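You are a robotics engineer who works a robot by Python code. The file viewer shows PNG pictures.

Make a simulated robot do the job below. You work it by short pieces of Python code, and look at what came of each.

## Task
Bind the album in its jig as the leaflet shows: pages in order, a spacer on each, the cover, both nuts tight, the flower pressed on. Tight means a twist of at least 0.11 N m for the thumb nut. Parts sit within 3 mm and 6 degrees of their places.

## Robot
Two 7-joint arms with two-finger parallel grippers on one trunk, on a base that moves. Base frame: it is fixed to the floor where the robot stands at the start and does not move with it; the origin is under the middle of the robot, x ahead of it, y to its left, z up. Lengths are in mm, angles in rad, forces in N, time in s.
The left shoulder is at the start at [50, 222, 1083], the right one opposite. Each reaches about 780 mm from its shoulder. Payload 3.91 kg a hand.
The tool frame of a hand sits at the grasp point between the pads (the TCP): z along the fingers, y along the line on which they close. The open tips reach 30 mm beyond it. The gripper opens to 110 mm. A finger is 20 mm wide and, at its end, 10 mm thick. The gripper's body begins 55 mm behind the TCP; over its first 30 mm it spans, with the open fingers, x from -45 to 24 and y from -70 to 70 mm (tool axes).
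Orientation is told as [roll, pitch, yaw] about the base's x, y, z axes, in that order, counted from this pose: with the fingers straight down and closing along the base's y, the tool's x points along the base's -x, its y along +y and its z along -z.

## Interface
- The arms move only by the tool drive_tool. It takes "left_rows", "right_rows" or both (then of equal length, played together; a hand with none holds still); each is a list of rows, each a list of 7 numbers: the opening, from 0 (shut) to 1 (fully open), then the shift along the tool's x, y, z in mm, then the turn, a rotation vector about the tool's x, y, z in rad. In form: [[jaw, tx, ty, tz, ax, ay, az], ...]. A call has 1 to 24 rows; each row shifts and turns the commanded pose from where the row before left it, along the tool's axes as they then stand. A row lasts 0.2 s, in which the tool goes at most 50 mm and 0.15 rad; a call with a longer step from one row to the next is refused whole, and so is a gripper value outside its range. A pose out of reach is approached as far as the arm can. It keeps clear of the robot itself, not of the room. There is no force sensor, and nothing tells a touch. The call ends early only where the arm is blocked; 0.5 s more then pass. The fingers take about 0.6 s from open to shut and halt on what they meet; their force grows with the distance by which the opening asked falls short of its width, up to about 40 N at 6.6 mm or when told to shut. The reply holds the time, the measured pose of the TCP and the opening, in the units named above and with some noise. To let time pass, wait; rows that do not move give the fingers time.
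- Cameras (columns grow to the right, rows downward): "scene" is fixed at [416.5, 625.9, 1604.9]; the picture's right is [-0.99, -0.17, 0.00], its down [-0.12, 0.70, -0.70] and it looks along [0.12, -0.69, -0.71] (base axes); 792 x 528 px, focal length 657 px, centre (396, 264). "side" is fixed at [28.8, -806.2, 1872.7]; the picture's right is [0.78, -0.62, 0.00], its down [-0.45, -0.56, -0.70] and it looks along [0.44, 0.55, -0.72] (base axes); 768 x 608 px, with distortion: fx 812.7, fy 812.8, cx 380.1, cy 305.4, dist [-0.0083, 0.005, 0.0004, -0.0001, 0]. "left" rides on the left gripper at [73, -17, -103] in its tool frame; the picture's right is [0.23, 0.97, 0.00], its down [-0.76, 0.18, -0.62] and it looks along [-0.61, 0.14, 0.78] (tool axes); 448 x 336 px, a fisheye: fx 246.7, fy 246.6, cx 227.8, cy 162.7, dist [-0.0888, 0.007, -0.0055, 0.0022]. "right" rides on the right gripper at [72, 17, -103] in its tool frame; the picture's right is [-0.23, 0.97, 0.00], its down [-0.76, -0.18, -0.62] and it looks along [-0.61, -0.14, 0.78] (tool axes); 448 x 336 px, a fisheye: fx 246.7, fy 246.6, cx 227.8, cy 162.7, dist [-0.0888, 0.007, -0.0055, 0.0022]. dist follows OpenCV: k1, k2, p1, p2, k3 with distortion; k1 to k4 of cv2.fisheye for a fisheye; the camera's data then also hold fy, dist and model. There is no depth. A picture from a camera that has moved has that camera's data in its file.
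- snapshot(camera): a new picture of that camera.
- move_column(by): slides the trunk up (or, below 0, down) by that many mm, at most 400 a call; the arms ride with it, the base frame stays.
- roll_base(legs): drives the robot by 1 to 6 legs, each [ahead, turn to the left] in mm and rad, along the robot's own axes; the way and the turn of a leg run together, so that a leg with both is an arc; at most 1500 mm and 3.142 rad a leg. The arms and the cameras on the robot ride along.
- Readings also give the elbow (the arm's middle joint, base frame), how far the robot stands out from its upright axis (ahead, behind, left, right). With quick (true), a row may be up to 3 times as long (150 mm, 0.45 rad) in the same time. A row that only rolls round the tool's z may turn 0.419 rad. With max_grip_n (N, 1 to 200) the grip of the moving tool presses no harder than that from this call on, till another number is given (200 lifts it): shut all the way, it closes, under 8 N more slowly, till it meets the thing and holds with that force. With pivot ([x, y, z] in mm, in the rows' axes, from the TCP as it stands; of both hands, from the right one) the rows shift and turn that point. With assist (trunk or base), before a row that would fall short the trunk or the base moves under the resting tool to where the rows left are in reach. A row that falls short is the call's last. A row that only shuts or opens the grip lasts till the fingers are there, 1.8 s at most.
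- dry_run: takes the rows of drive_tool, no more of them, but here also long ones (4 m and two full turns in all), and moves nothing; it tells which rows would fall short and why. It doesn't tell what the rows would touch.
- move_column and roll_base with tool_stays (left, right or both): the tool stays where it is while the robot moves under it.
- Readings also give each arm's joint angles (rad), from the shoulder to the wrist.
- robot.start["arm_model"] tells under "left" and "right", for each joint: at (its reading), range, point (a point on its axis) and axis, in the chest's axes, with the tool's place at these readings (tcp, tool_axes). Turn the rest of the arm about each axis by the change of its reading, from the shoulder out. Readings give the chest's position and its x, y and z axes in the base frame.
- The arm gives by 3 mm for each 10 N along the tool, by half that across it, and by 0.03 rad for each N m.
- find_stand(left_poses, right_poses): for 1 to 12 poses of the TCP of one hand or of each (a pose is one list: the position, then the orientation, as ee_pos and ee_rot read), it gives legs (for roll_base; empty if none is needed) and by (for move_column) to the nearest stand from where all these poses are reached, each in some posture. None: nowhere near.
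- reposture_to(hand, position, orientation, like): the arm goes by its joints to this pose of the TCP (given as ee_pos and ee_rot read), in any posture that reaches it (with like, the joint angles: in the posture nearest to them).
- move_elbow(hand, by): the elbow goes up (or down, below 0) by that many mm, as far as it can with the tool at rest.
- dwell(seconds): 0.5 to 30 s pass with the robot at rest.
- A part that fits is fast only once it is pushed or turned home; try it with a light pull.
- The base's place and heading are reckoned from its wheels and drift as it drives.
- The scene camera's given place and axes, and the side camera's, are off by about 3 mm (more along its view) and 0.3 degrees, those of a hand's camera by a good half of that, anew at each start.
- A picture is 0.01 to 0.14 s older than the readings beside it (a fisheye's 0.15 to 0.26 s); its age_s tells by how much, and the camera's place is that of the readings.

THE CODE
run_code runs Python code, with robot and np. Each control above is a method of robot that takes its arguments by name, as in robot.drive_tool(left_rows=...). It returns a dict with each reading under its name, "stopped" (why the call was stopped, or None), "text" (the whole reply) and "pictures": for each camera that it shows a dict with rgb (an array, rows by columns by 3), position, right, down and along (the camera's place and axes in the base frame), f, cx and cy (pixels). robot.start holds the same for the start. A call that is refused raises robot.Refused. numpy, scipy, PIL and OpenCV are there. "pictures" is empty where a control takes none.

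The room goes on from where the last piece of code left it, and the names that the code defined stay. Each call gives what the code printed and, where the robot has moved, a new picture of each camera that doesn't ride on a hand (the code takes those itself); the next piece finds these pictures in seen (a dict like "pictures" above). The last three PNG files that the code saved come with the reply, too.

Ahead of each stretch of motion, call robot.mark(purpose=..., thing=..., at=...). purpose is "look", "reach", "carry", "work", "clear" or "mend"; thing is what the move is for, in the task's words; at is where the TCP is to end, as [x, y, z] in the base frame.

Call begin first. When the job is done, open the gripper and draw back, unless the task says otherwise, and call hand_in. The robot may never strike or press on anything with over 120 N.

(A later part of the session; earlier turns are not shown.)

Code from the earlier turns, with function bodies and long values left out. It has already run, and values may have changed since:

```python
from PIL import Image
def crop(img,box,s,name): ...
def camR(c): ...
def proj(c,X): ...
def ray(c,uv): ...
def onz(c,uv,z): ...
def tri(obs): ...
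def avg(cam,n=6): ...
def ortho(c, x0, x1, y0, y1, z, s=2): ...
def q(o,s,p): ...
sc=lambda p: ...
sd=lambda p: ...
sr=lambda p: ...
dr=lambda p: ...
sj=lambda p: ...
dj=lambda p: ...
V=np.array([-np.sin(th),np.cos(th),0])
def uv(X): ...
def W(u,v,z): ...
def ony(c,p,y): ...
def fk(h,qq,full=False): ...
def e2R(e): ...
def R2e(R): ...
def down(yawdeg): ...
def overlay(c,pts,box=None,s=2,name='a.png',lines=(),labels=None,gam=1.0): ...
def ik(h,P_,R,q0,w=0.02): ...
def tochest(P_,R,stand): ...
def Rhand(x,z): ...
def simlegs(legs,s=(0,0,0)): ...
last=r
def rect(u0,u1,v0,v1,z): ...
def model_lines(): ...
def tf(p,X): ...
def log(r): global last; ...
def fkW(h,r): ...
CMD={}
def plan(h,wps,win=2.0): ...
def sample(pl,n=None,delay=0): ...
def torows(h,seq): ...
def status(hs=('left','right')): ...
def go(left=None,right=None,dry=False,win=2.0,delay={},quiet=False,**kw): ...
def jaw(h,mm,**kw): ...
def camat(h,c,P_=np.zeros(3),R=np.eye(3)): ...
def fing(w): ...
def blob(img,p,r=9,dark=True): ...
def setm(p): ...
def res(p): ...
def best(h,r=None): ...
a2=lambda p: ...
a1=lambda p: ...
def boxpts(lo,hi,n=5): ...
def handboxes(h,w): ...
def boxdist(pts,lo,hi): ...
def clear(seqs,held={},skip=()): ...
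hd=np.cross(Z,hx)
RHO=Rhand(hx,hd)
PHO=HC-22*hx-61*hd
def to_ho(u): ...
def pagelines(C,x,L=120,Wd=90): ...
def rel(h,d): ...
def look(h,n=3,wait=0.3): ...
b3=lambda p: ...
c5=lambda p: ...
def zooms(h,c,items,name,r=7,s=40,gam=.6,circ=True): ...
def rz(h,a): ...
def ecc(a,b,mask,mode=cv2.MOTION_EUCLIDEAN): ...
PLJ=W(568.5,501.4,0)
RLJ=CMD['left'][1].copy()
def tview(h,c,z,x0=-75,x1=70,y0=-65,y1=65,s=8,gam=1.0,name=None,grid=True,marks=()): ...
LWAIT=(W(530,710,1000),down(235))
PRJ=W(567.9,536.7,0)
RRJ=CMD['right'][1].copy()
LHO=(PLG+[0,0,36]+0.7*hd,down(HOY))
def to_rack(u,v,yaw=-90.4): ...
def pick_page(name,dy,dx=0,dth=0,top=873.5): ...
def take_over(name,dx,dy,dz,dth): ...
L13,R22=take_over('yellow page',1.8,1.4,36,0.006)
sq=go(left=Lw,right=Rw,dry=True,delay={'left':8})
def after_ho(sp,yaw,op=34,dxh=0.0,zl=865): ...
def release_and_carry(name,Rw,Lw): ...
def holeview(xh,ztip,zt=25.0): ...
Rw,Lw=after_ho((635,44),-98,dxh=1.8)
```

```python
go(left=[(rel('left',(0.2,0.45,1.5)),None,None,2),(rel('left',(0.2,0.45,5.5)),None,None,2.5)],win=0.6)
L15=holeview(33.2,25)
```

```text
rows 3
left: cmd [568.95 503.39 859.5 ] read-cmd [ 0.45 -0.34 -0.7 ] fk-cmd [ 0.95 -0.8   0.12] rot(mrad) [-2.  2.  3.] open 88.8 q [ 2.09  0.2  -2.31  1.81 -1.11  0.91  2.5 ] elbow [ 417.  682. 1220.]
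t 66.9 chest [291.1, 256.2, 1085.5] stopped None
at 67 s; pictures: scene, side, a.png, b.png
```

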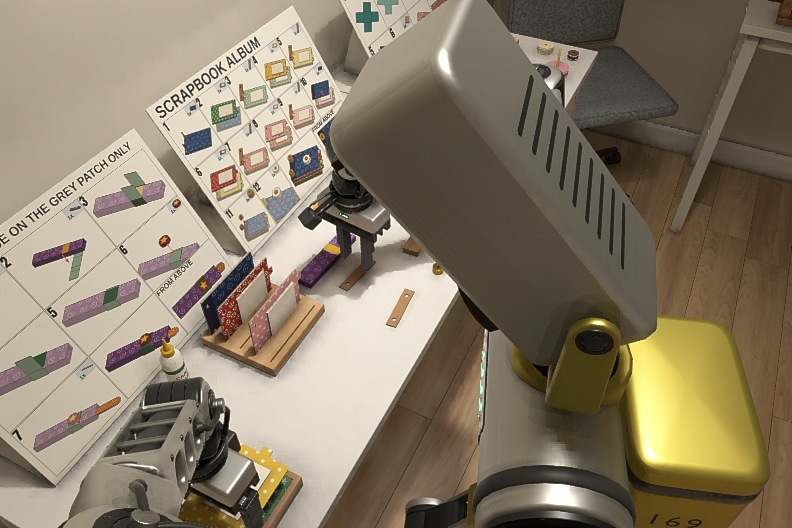

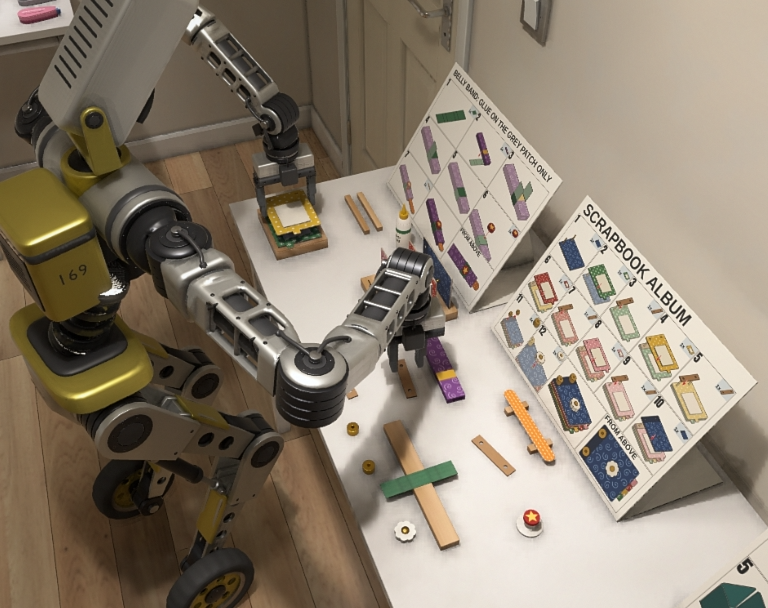

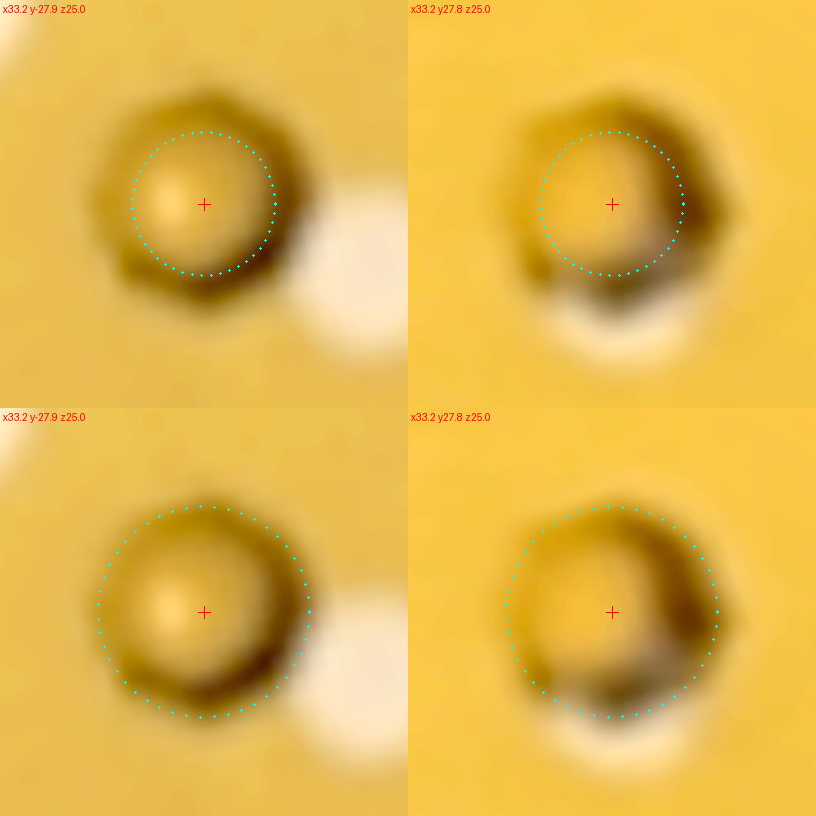

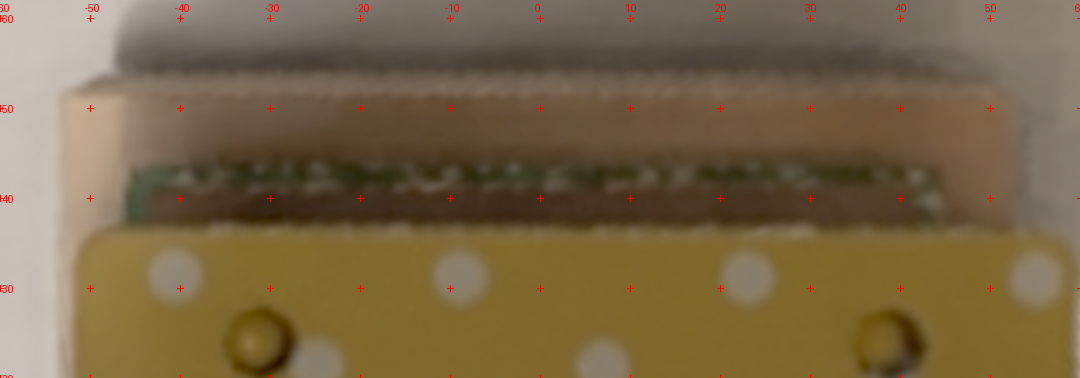

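```python
def seat_page(name,dx,dy,zend):
    p=rel('left',(dx,dy,0))
    go(left=[(np.r_[p[:2],CMD['left'][0][2]-5],None,None,3.5),(np.r_[p[:2],zend+6],None,None,7),(np.r_[p[:2],zend],None,None,4)],win=1.0)
    La=look('left',2)
    tview('left',La,25.0,-60,65,-60,60,6,.6,'a.png')
    return La
def let_go_page(name,zt):
    robot.mark(purpose='clear',thing=name,at=[float(x) for x in CMD['left'][0]])
    jaw('left',102); Lb=look('left',2); tview('left',Lb,zt,-60,65,-60,60,6,.6,'b.png'); return Lb
L16=seat_page('yellow page',0.2,-0.45,835)
assert last['left_ee_pos'][2]<838.5
L17=let_go_page('yellow page',25.8)
R23=look('right',4,0)
tview('right',R23,848-782,-55,55,-40,45,9,1,'c.png')
```

```text
rows 6
left: cmd [568.51 503.6  835.  ] read-cmd [2.03 0.54 0.  ] fk-cmd [ 0.86 -1.42  1.43] rot(mrad) [2. 4. 4.] open 88.8 q [ 2.04  0.17 -2.34  1.79 -1.15  0.87  2.52] elbow [ 425.  675. 1206.]
t 68.3 chest [290.9, 256.1, 1085.6] stopped None
left: cmd [568.51 503.6  835.  ] read-cmd [ 0.87 -0.13 -0.9 ] fk-cmd [ 0.95 -0.55  0.22] rot(mrad) [-2. -3.  3.] open 101.9 q [ 2.04  0.17 -2.34  1.8  -1.16  0.86  2.53] elbow [ 427.  678. 1207.]
t 68.9 chest [291.1, 256.3, 1085.4] stopped None
at 69 s; pictures: scene, side, a.png, b.png, c.png
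```

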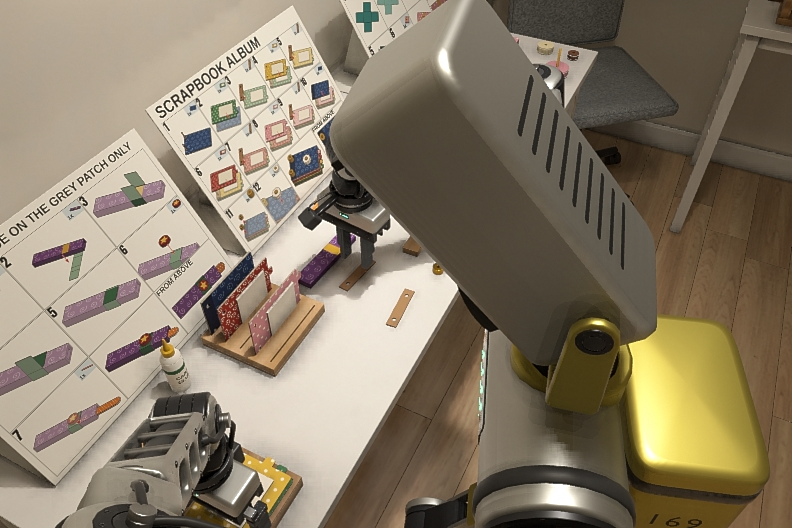

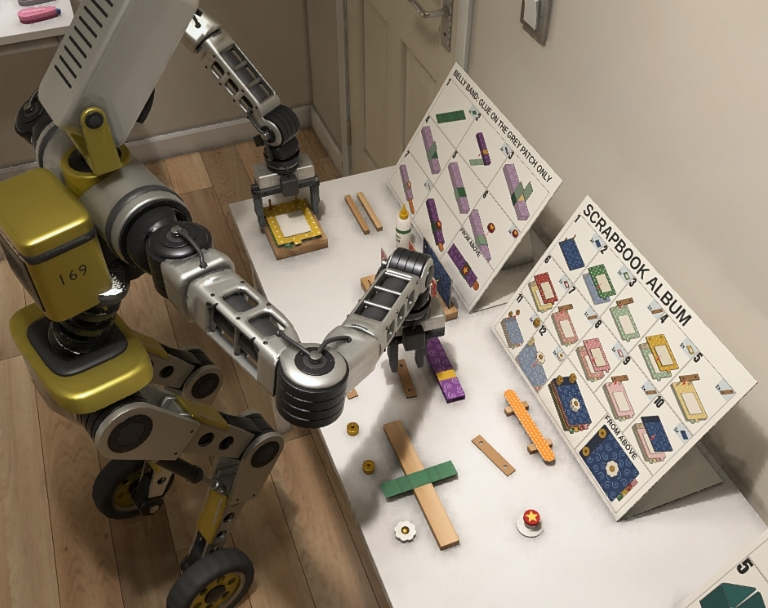

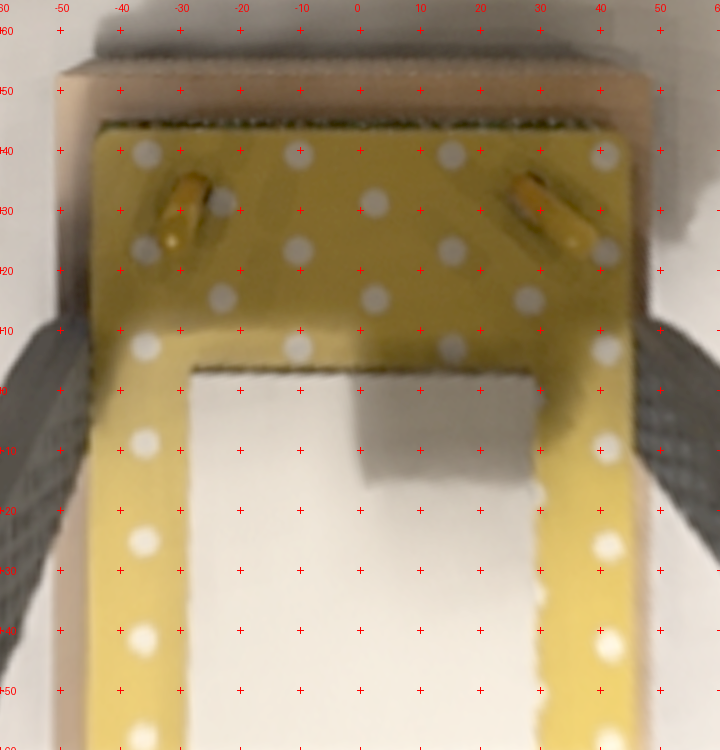

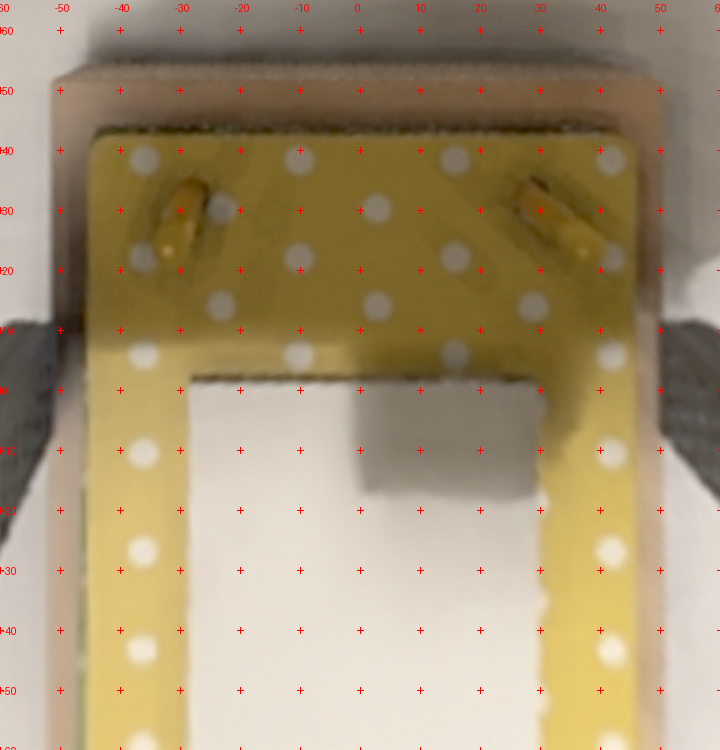

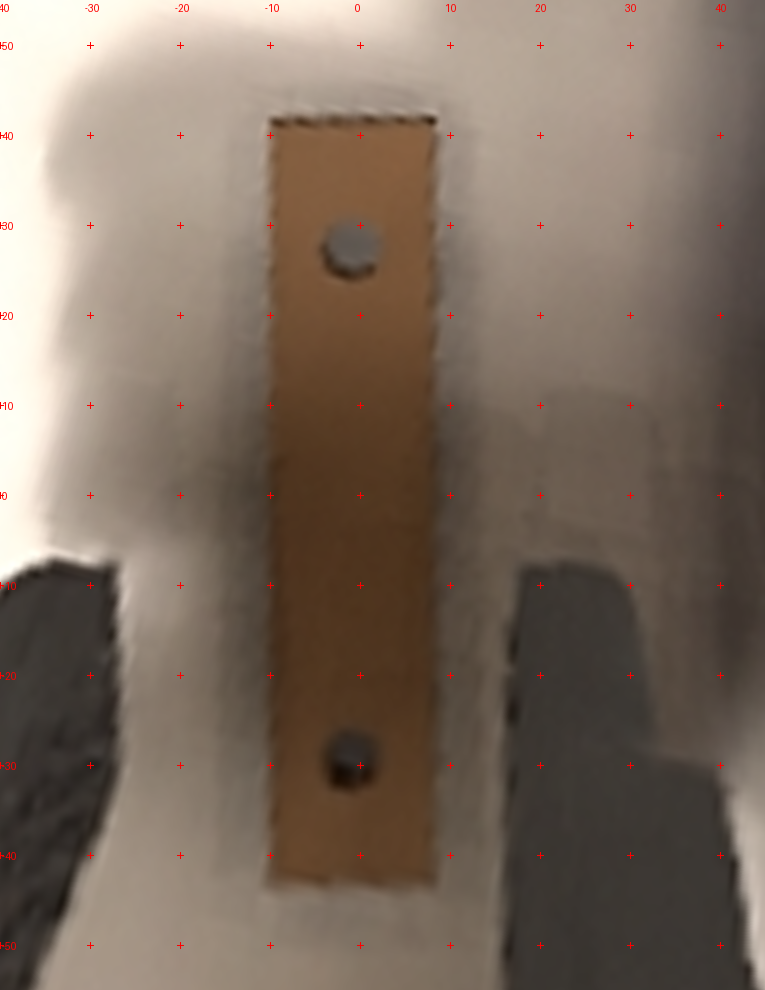

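```python
def grab_spacer(dx,dy,dth,zend):
    p=rel('right',(dx,dy,0)); pl=CMD['left'][0]
    Lw=[(np.r_[pl[:2],900],None,110,30),(LWAIT[0],LWAIT[1],110,42)]
    robot.mark(purpose='reach',thing='spacer',at=[float(p[0]),float(p[1]),zend])
    go(left=Lw,right=[(np.r_[p[:2],zend+9],rz('right',dth),29,10),(np.r_[p[:2],zend],None,28,3.5)])
    jaw('right',0,max_grip_n=20)
    R=look('right',3); tview('right',R,28,-50,50,-30,30,8,.9,'c.png'); return R
R24=grab_spacer(1.1,-0.66,0.0,810.5)
zooms('right',R24,[(27.2,0,28,3.2),(-28.5,0,28,3.2)],'a.png',r=7,s=28,gam=.8)
def carry_spacer(dx=0,dy=0,via=(),dry=False):
    p0=CMD['right'][0]; pj=PRJ+RRJ@np.array([dx,dy,0])
    Rw=[(p0+[0,0,12],None,None,8),(p0+[0,0,70],None,None,35)]+list(via)+[(W(566,470,900),down(-12),None,44),(pj+[0,0,882],RRJ,None,28),(pj+[0,0,866.5],RRJ,None,8)]
    if dry:
        sq=go(right=Rw,dry=True); clear(sq,held={'right':((-42,-9,27),(42,9,30))},skip=('table','posts')); return
    robot.mark(purpose='carry',thing='spacer',at=[float(x) for x in pj+[0,0,840]])
    go(right=Rw)
carry_spacer(via=[(W(600,170,925),down(-75),None,44)],dry=True)
```

```text
rows 10
left: cmd [ 530.  710. 1000.] read-cmd [ 0.28 -0.67 -1.4 ] fk-cmd [ 0.5  -1.24 -0.47] rot(mrad) [-5. -2.  0.] open 109.9 q [ 2.29  0.89 -2.17  1.81 -1.15  1.47  1.4 ] elbow [ 262.  818. 1208.]
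right: cmd [634.5   45.18 810.5 ] read-cmd [-0.59  0.97  0.1 ] fk-cmd [-1.47 -0.71  0.79] rot(mrad) [-1.  1.  2.] open 27.7 q [ 1.47  1.58 -1.77  2.06 -1.72  1.31 -0.62] elbow [ 429. -142. 1078.]
t 71.3 chest [291.1, 256.2, 1085.6] stopped None
right: cmd [634.5   45.18 810.5 ] read-cmd [-0.47  0.9   0.1 ] fk-cmd [-1.45 -0.64  0.75] rot(mrad) [-1.  1.  2.] open 17.0 q [ 1.47  1.58 -1.77  2.06 -1.72  1.31 -0.62] elbow [ 429. -142. 1078.]
t 72.0 chest [291.1, 256.2, 1085.6] stopped None
rows 21
every row is in reach
{('right', 'f+', 'rack'): (22, 5), ('right', 'cam', 'rack'): (24, 0), ('right', 'held', 'rack'): (21, 5)}
at 72 s; pictures: scene, side, c.png, a.png
```

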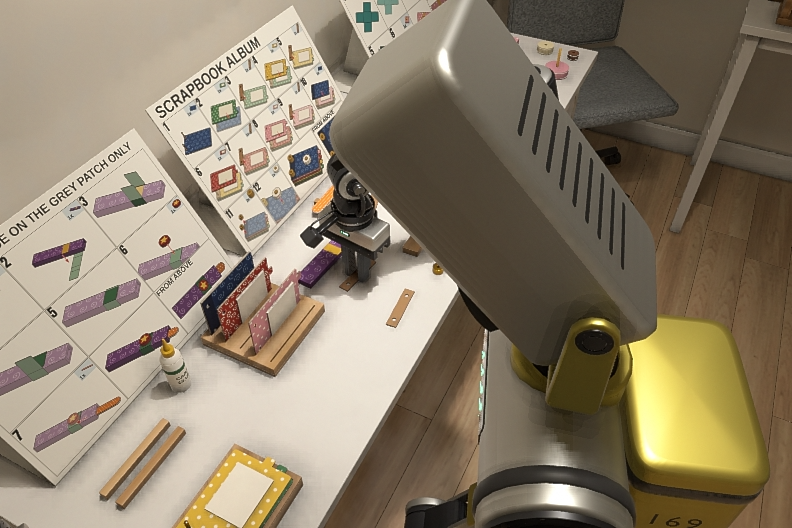

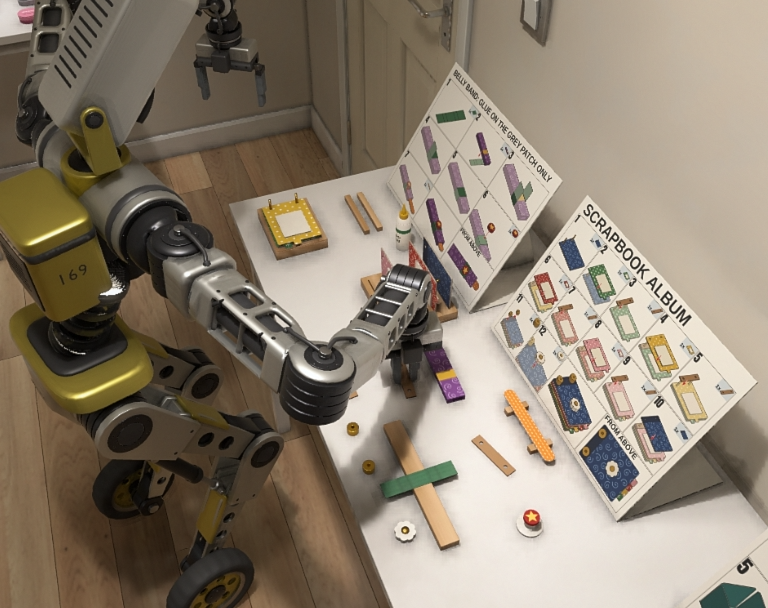

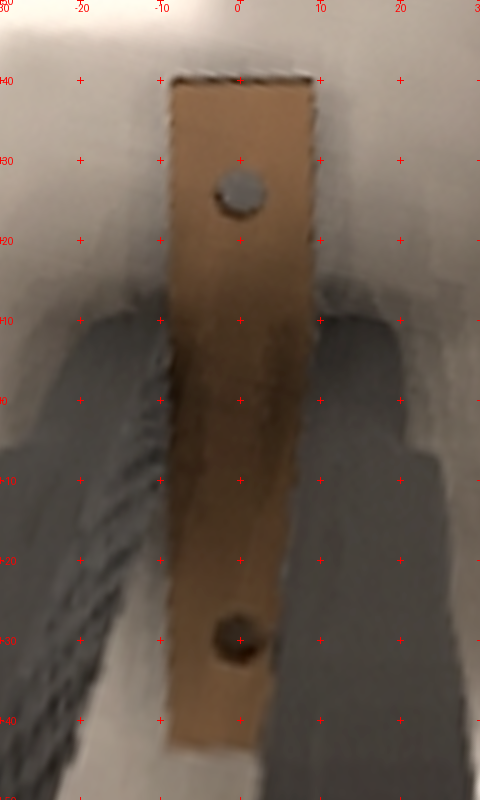

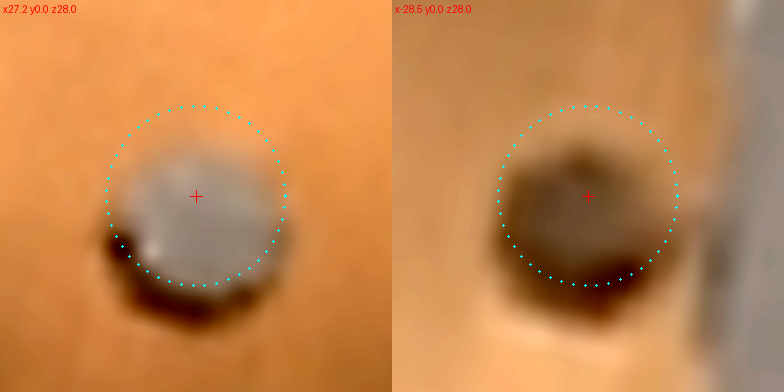

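```python
carry_spacer(dx=1.35,via=[(W(595,170,930),down(-75),None,44)])
def spview(x1,ztip):
    R=look('right',6)
    zooms('right',R,[(x1,0,ztip,2.1),(x1-55.65,0,ztip,2.1),(x1,0,28,3.2),(x1-55.65,0,28,3.2)],'a.png',r=7,s=28,gam=.8)
    tview('right',R,CMD['right'][0][2]-804,10,62,-45,30,9,.7,'b.png'); return R
R25=spview(25.85,31.5)
```

```text
rows 21
right: cmd [566.55 536.7  866.5 ] read-cmd [-0.6   0.23  0.5 ] fk-cmd [ 0.08 -0.58 -0.53] rot(mrad) [-1. -2. -1.] open 16.9 q [ 1.54 -0.01 -1.62  1.42 -1.59  1.51 -1.4 ] elbow [ 598.  250. 1075.]
t 76.5 chest [292.1, 256.5, 1082.3] stopped None
at 77 s; pictures: scene, side, a.png, b.png
```

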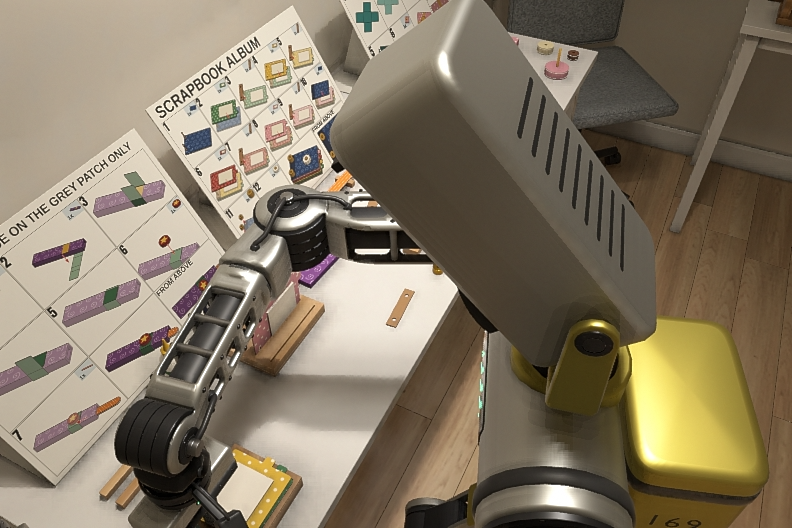

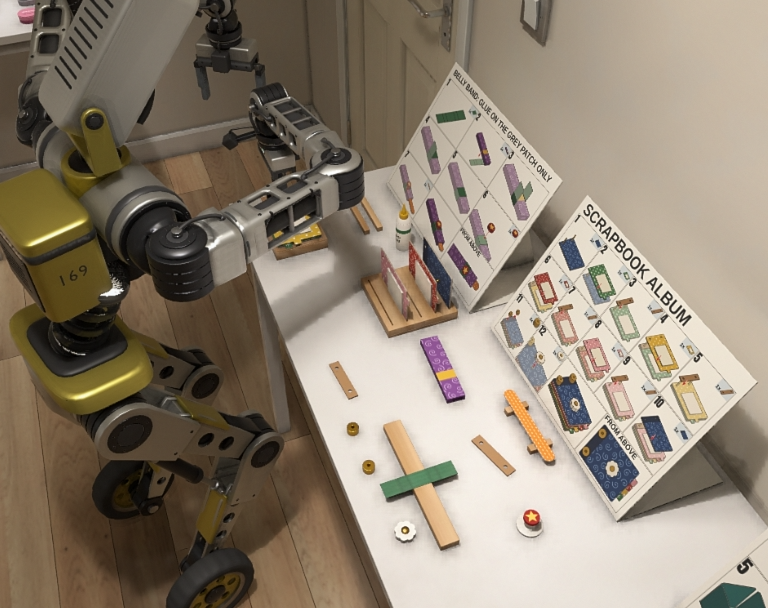

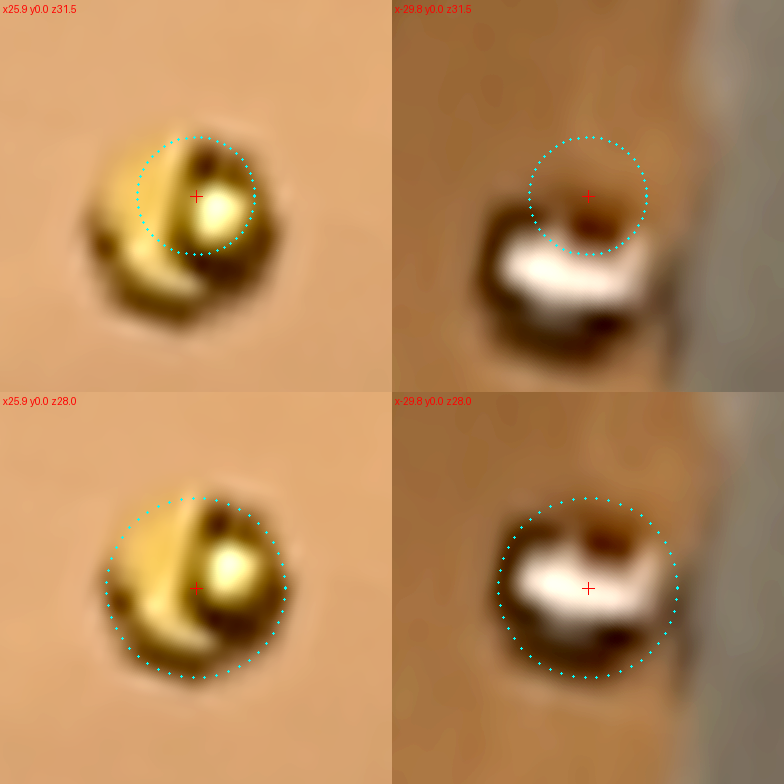

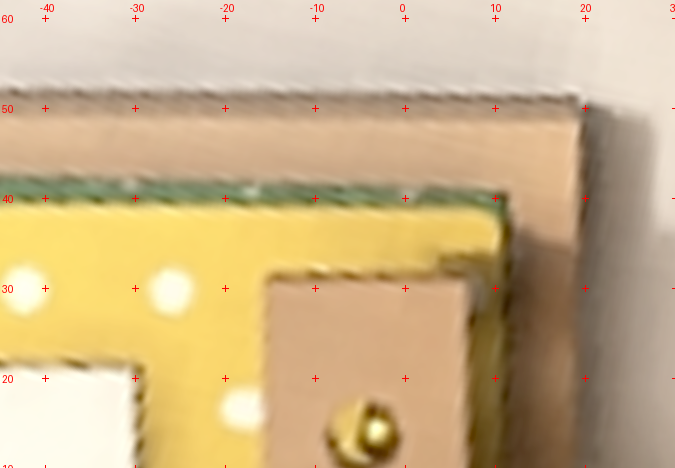

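```python
go(right=[(rel('right',(-0.6,0.8,0.8)),rz('right',0.010),None,1.2),(rel('right',(-0.6,0.8,4.2)),None,None,2)],win=0.5)
R26=spview(25.85,28)
```

```text
rows 4
right: cmd [567.15 537.5  862.3 ] read-cmd [-0.61  0.55  2.6 ] fk-cmd [-0.09 -0.2   1.87] rot(mrad) [ 1. -2. -0.] open 16.9 q [ 1.54 -0.02 -1.63  1.41 -1.59  1.51 -1.39] elbow [ 596.  252. 1072.]
t 77.6 chest [291.9, 256.3, 1082.4] stopped None
at 78 s; pictures: scene, side, a.png, b.png
```

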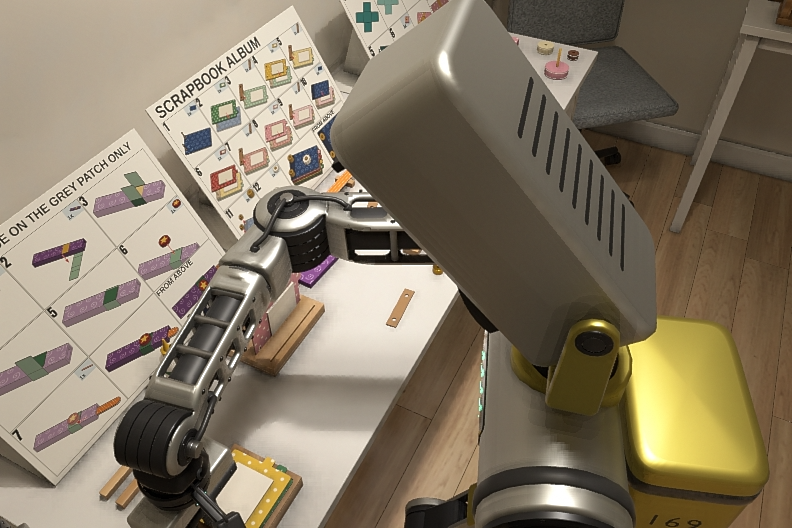

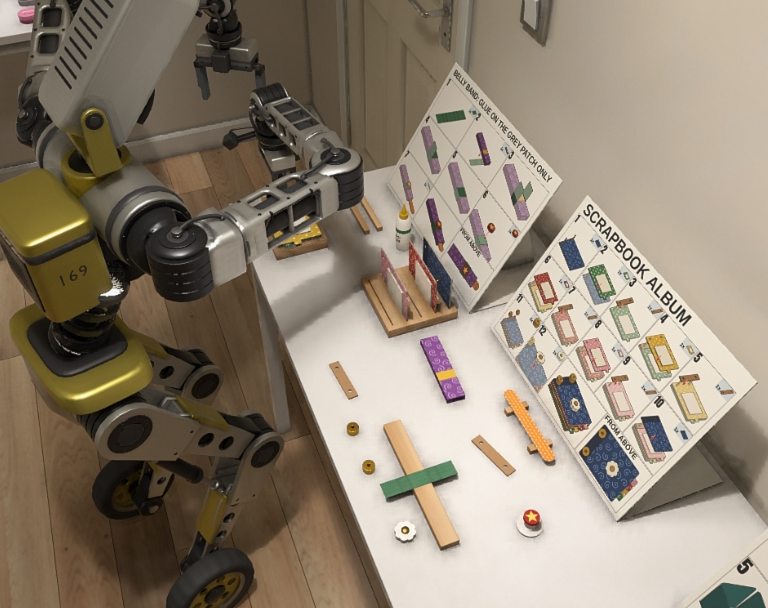

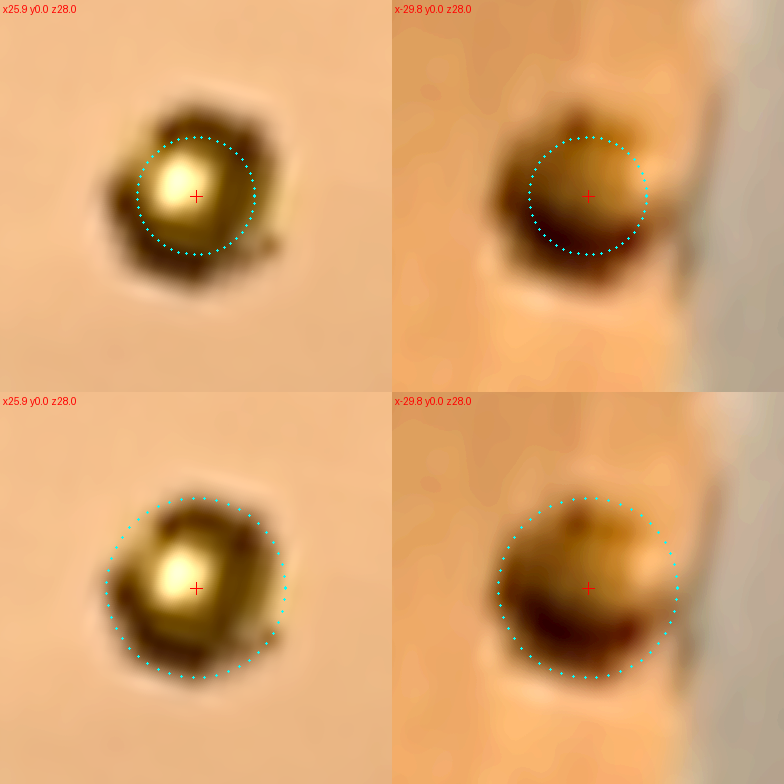

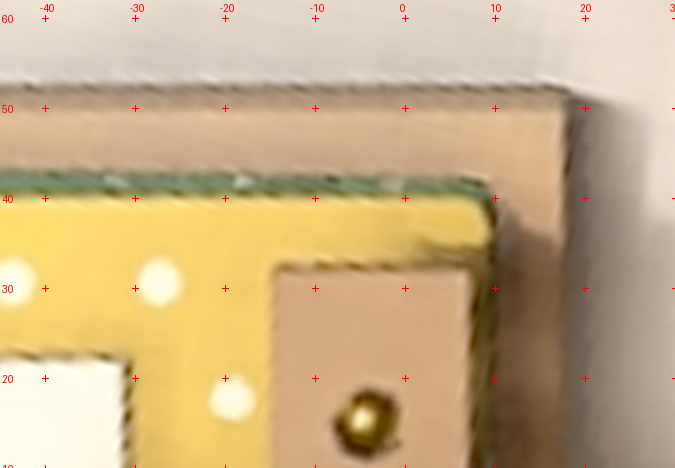

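```python
go(right=[(rel('right',(0,-1.2,0)),None,None,0.5)],win=0.3)
R27=spview(25.85,28)
```

```text
rows 3
right: cmd [567.14 536.3  862.3 ] read-cmd [ 0.46 -0.33  0.9 ] fk-cmd [ 0.51 -0.05 -0.41] rot(mrad) [ 1. -0. -0.] open 16.9 q [ 1.54 -0.01 -1.63  1.41 -1.6   1.51 -1.39] elbow [ 597.  251. 1072.]
t 78.6 chest [292.1, 256.5, 1082.3] stopped None
at 79 s; pictures: scene, side, a.png, b.png
```

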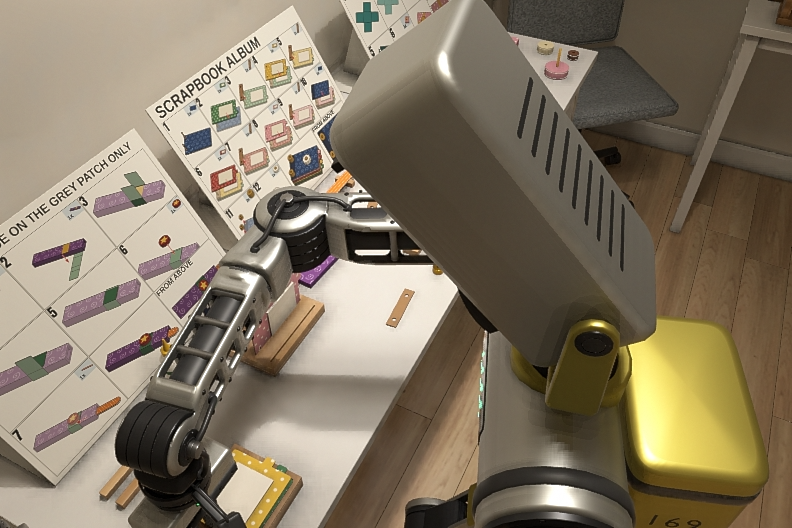

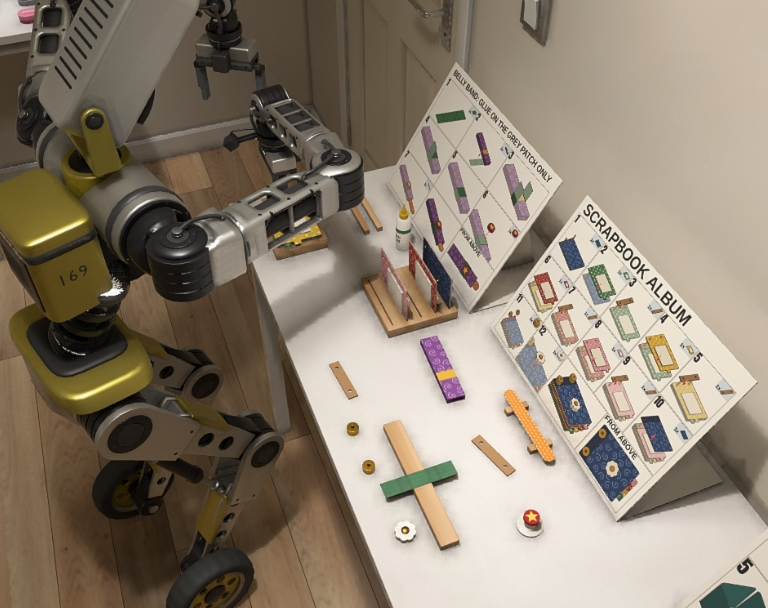

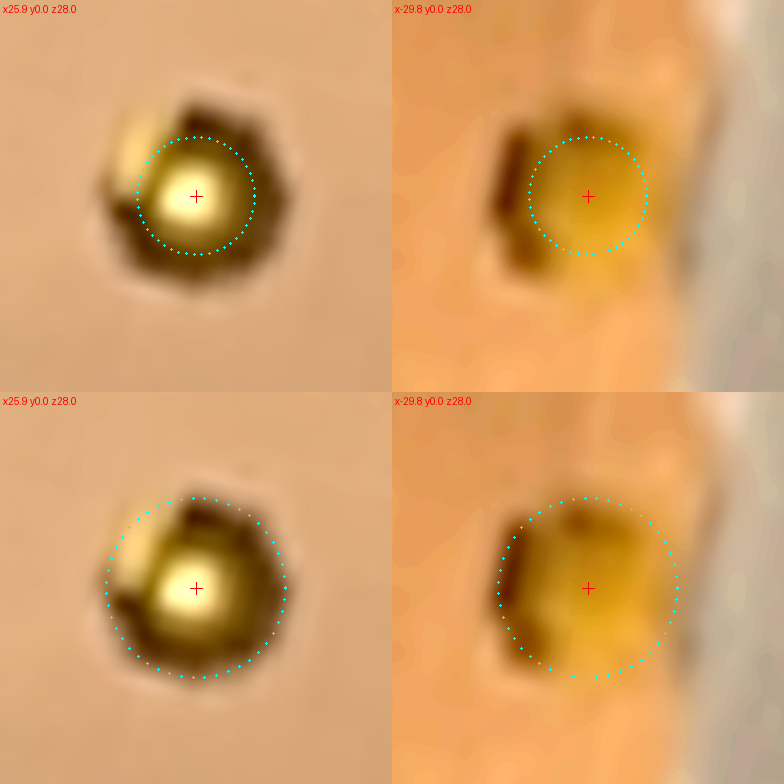

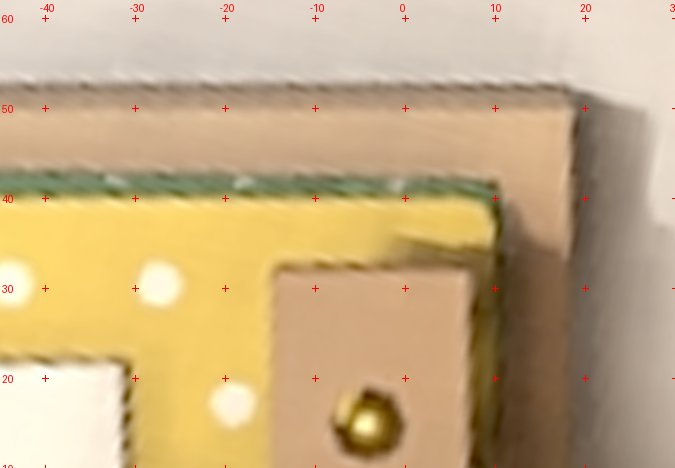

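```python
RRJ=CMD['right'][1].copy()
def seat_spacer(dx,dy,zend):
    p=rel('right',(dx,dy,0))
    go(right=[(np.r_[p[:2],CMD['right'][0][2]-4],None,None,3.5),(np.r_[p[:2],zend+5],None,None,7),(np.r_[p[:2],zend],None,None,4)],win=1.0)
    assert last['right_ee_pos'][2]<zend+4
    Ra=look('right',2)
    robot.mark(purpose='clear',thing='spacer',at=[float(x) for x in p*[1,1,0]+[0,0,890]])
    jaw('right',25); Rb=look('right',2)
    Image.fromarray(np.hstack([tview('right',c,28,-60,60,-45,30,7,.8) for c in (Ra,Rb)])).save('a.png'); return Ra,Rb
R28,R29=seat_spacer(0,0.25,841.3)
```

```text
rows 6
right: cmd [567.14 536.55 841.3 ] read-cmd [0.2 0.6 0.8] fk-cmd [ 0.58 -0.38 -1.01] rot(mrad) [-0. -2. -0.] open 16.9 q [ 1.5  -0.02 -1.66  1.4  -1.63  1.48 -1.39] elbow [ 594.  251. 1058.]
t 80.1 chest [292.0, 256.4, 1082.2] stopped None
right: cmd [567.14 536.55 841.3 ] read-cmd [0.08 0.66 0.7 ] fk-cmd [ 0.63 -0.28 -0.96] rot(mrad) [-0. -2. -0.] open 24.7 q [ 1.5  -0.02 -1.66  1.4  -1.63  1.48 -1.39] elbow [ 590.  252. 1061.]
t 80.7 chest [292.1, 256.5, 1082.3] stopped None
at 81 s; pictures: scene, side, a.png
```

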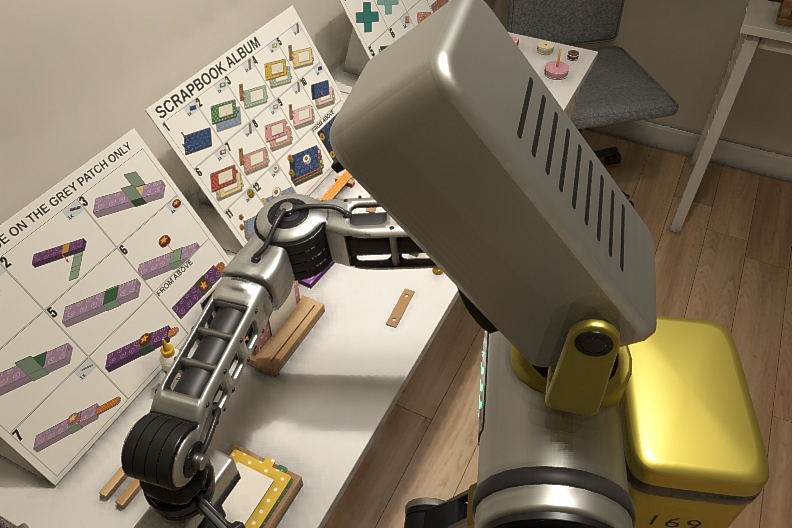

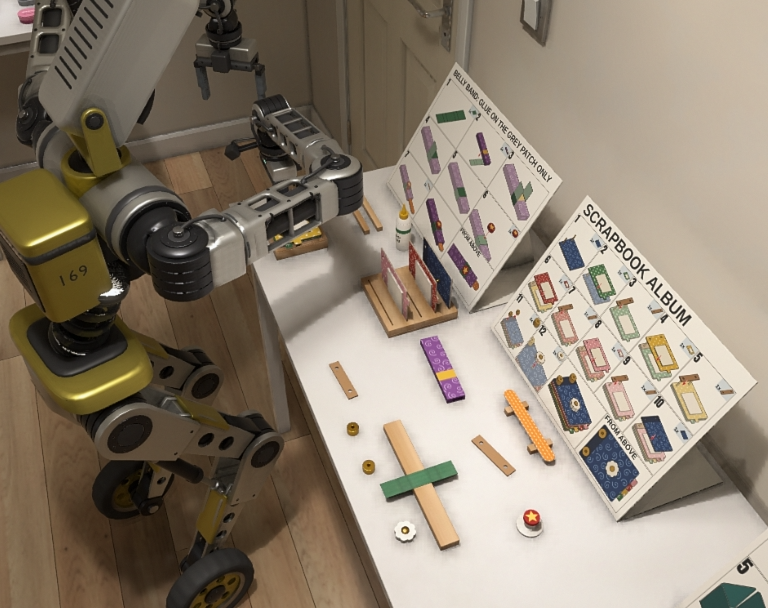

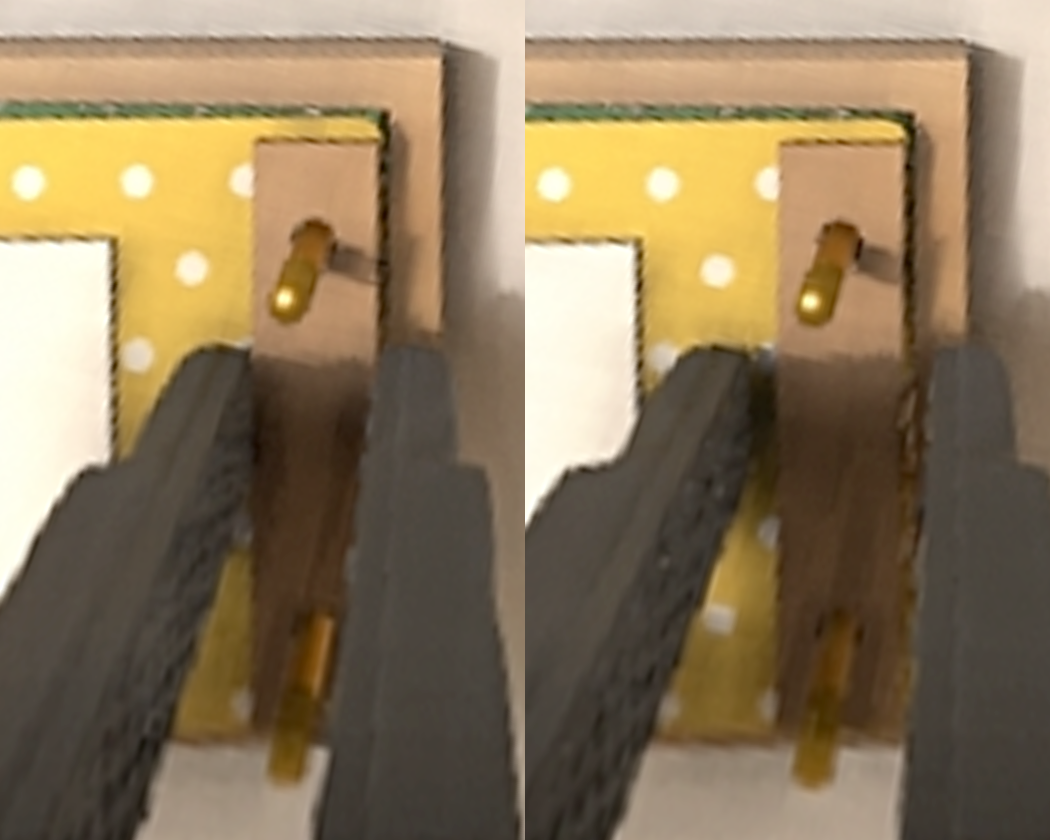

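```python
PRJ=W(567.14+1.35,536.55,0)
before=last
r=robot.move_column(by=80); log(r); print(r['text'])
for h in CMD: CMD[h][0]=CMD[h][0]+[0,0,80]
status()
```

```text
time: 82.2
left_ee_pos: [712.5, 522.9, 1077.4]
left_ee_rot: [0.003, -0.002, -2.475]
left_opening: 109.9
left_joint angles: [2.286, 0.894, -2.161, 1.806, -1.154, 1.478, 1.41]
left_elbow: [490.2, 704.2, 1287.0]
right_ee_pos: [699.1, 347.6, 919.3]
right_ee_rot: [0.0, -0.002, -0.307]
right_opening: 24.7
right_joint angles: [1.508, -0.019, -1.672, 1.396, -1.618, 1.464, -1.393]
right_elbow: [643.5, 67.8, 1140.1]
trunk travel left (down, up): [-407.0, 76.0]
robot x, y, heading: [293.1, 257.6, 0.02]
stands out: [500.0, 293.0, 517.0, 293.0]
chest position: [291.7, 256.8, 1163.5]
chest axes: [[0.9998, 0.0193, -0.0001], [-0.0193, 0.9998, 0.0], [0.0001, 0.0001, 1.0]]
left: cmd [ 530.  710. 1080.] read-cmd [-1.51 -1.63 -2.6 ] fk-cmd [ 0.79 -1.01 -2.48] rot(mrad) [-3. -1.  3.] open 109.9 q [ 2.29  0.89 -2.16  1.81 -1.15  1.48  1.41] elbow [ 263.  817. 1287.]
right: cmd [567.14 536.55 921.3 ] read-cmd [-0.22  0.26 -2.  ] fk-cmd [ 0.16  0.19 -0.85] rot(mrad) [-0. -2. -0.] open 24.7 q [ 1.51 -0.02 -1.67  1.4  -1.62  1.46 -1.39] elbow [ 596.  253. 1140.]
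t 82.2 chest [291.7, 256.8, 1163.5] stopped None
at 82 s; pictures: scene, side
```

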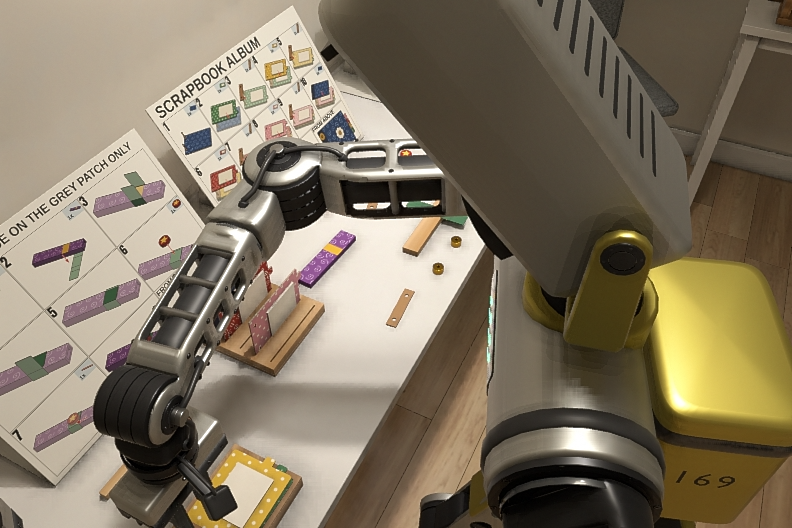

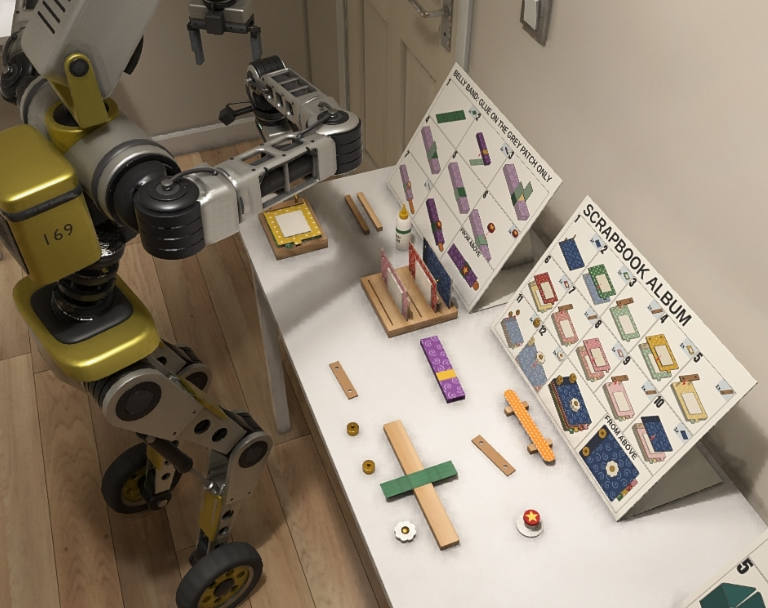

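```python
Rw=[(W(600,440,950),down(-30),20,42,0.145),(W(737.7,192.5,950),down(-90.5),20,42,0.145),(W(737.7,192.5,925),None,20,16)]
Lw=[(LHO[0],LHO[1],110,32)]
sq=go(left=Lw,right=Rw,dry=True,delay={'left':4}); clear(sq,skip=('table','jig','posts'))
robot.mark(purpose='reach',thing='red page',at=[float(x) for x in W(737.7,192.5,889.5)])
go(left=Lw,right=Rw,delay={'left':4})
R30=look('right',3)
tview('right',R30,925-873.5,-60,90,-65,45,7,.8,'a.png')
```

```text
rows 15
every row is in reach
{('right', 'f-', 'rack'): (21, 14), ('right', 'f+', 'rack'): (21, 14)}
rows 15
left: cmd [ 566.61  476.56 1035.7 ] read-cmd [ 0.46 -2.45 -1.4 ] fk-cmd [ 1.68 -2.42 -1.66] rot(mrad) [-0.  3.  6.] open 109.9 q [ 2.08  0.29 -1.95  1.78 -1.13  1.28  1.46] elbow [ 402.  700. 1299.]
right: cmd [737.7 192.5 925. ] read-cmd [-0.14 -0.05 -1.8 ] fk-cmd [ 0.55  1.11 -0.21] rot(mrad) [-1. -2.  0.] open 21.0 q [ 1.51  0.99 -1.66  1.66 -1.62  1.44 -0.57] elbow [ 566.  -35. 1154.]
t 85.7 chest [292.0, 256.5, 1165.0] stopped None
at 86 s; pictures: scene, side, a.png
```

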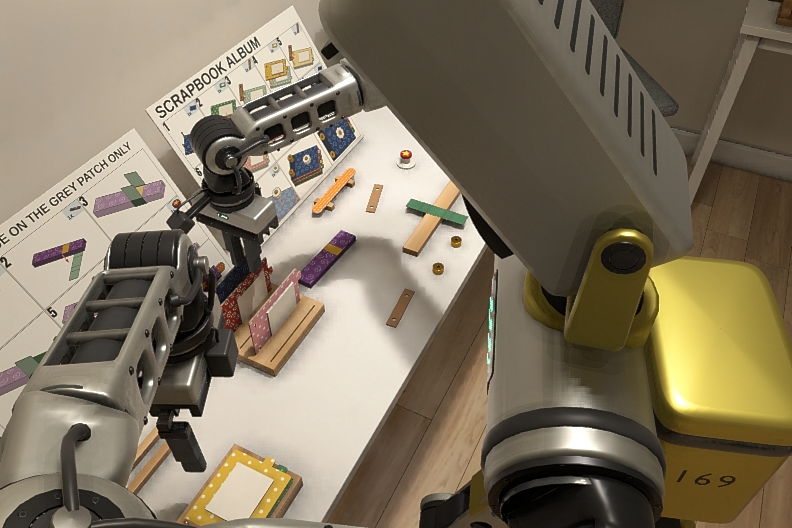

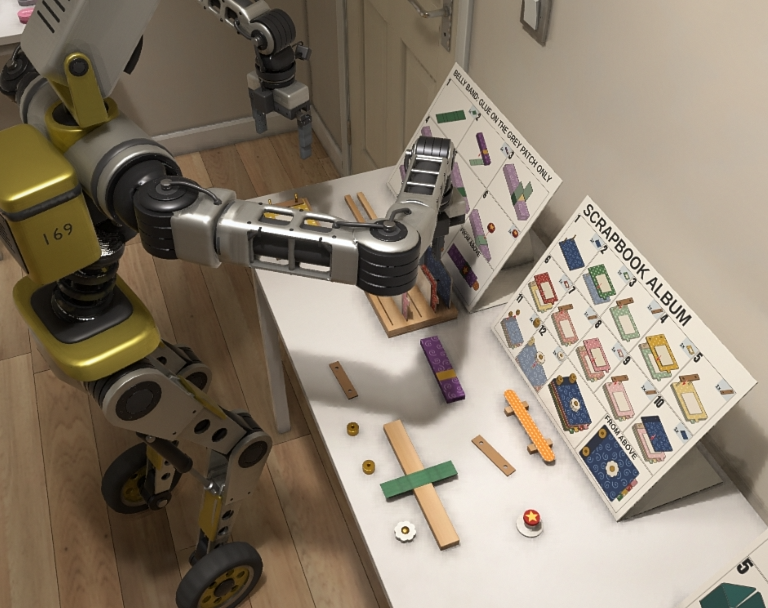

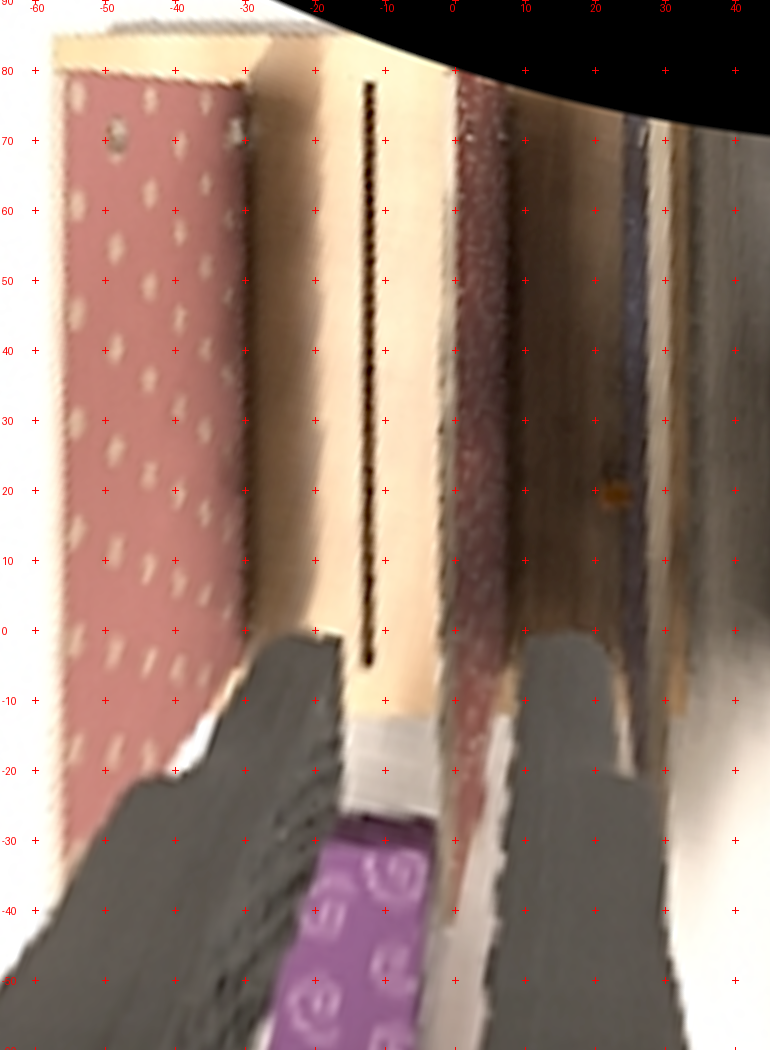

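```python
CMD['left'][0]=CMD['left'][0]+W(0,-1.7,-1.4); CMD['right'][0]=CMD['right'][0]+W(0,0,-0.9)
L18,R31=pick_page('red page',-1.1,dx=-1.5,dth=0.004)
```

```text
rows 5
right: cmd [736.59 191.01 889.5 ] read-cmd [ 0.05  1.05 -0.1 ] fk-cmd [-0.43 -0.12 -0.1 ] rot(mrad) [-3. -2.  4.] open 21.0 q [ 1.45  0.98 -1.68  1.65 -1.66  1.37 -0.56] elbow [ 565.  -35. 1140.]
t 87.0 chest [292.1, 256.6, 1165.0] stopped None
right: cmd [736.59 191.01 889.5 ] read-cmd [-0.25  0.65 -1.  ] fk-cmd [ 0.35  0.39 -0.13] rot(mrad) [-3. -6.  3.] open 1.3 q [ 1.45  0.98 -1.68  1.65 -1.67  1.36 -0.56] elbow [ 565.  -35. 1140.]
t 87.6 chest [292.2, 256.5, 1165.0] stopped None
rows 21
right: cmd [556.34 408.66 975.  ] read-cmd [-0.27  1.86  1.2 ] fk-cmd [-0.57  1.51  0.83] rot(mrad) [ 2.  2. -2.] open 1.2 q [ 0.87  0.9  -1.35  1.86 -0.29  0.75 -0.28] elbow [ 536.  -26. 1042.]
t 92.2 chest [292.0, 256.6, 1165.5] stopped None
at 92 s; pictures: scene, side, a.png, b.png
```

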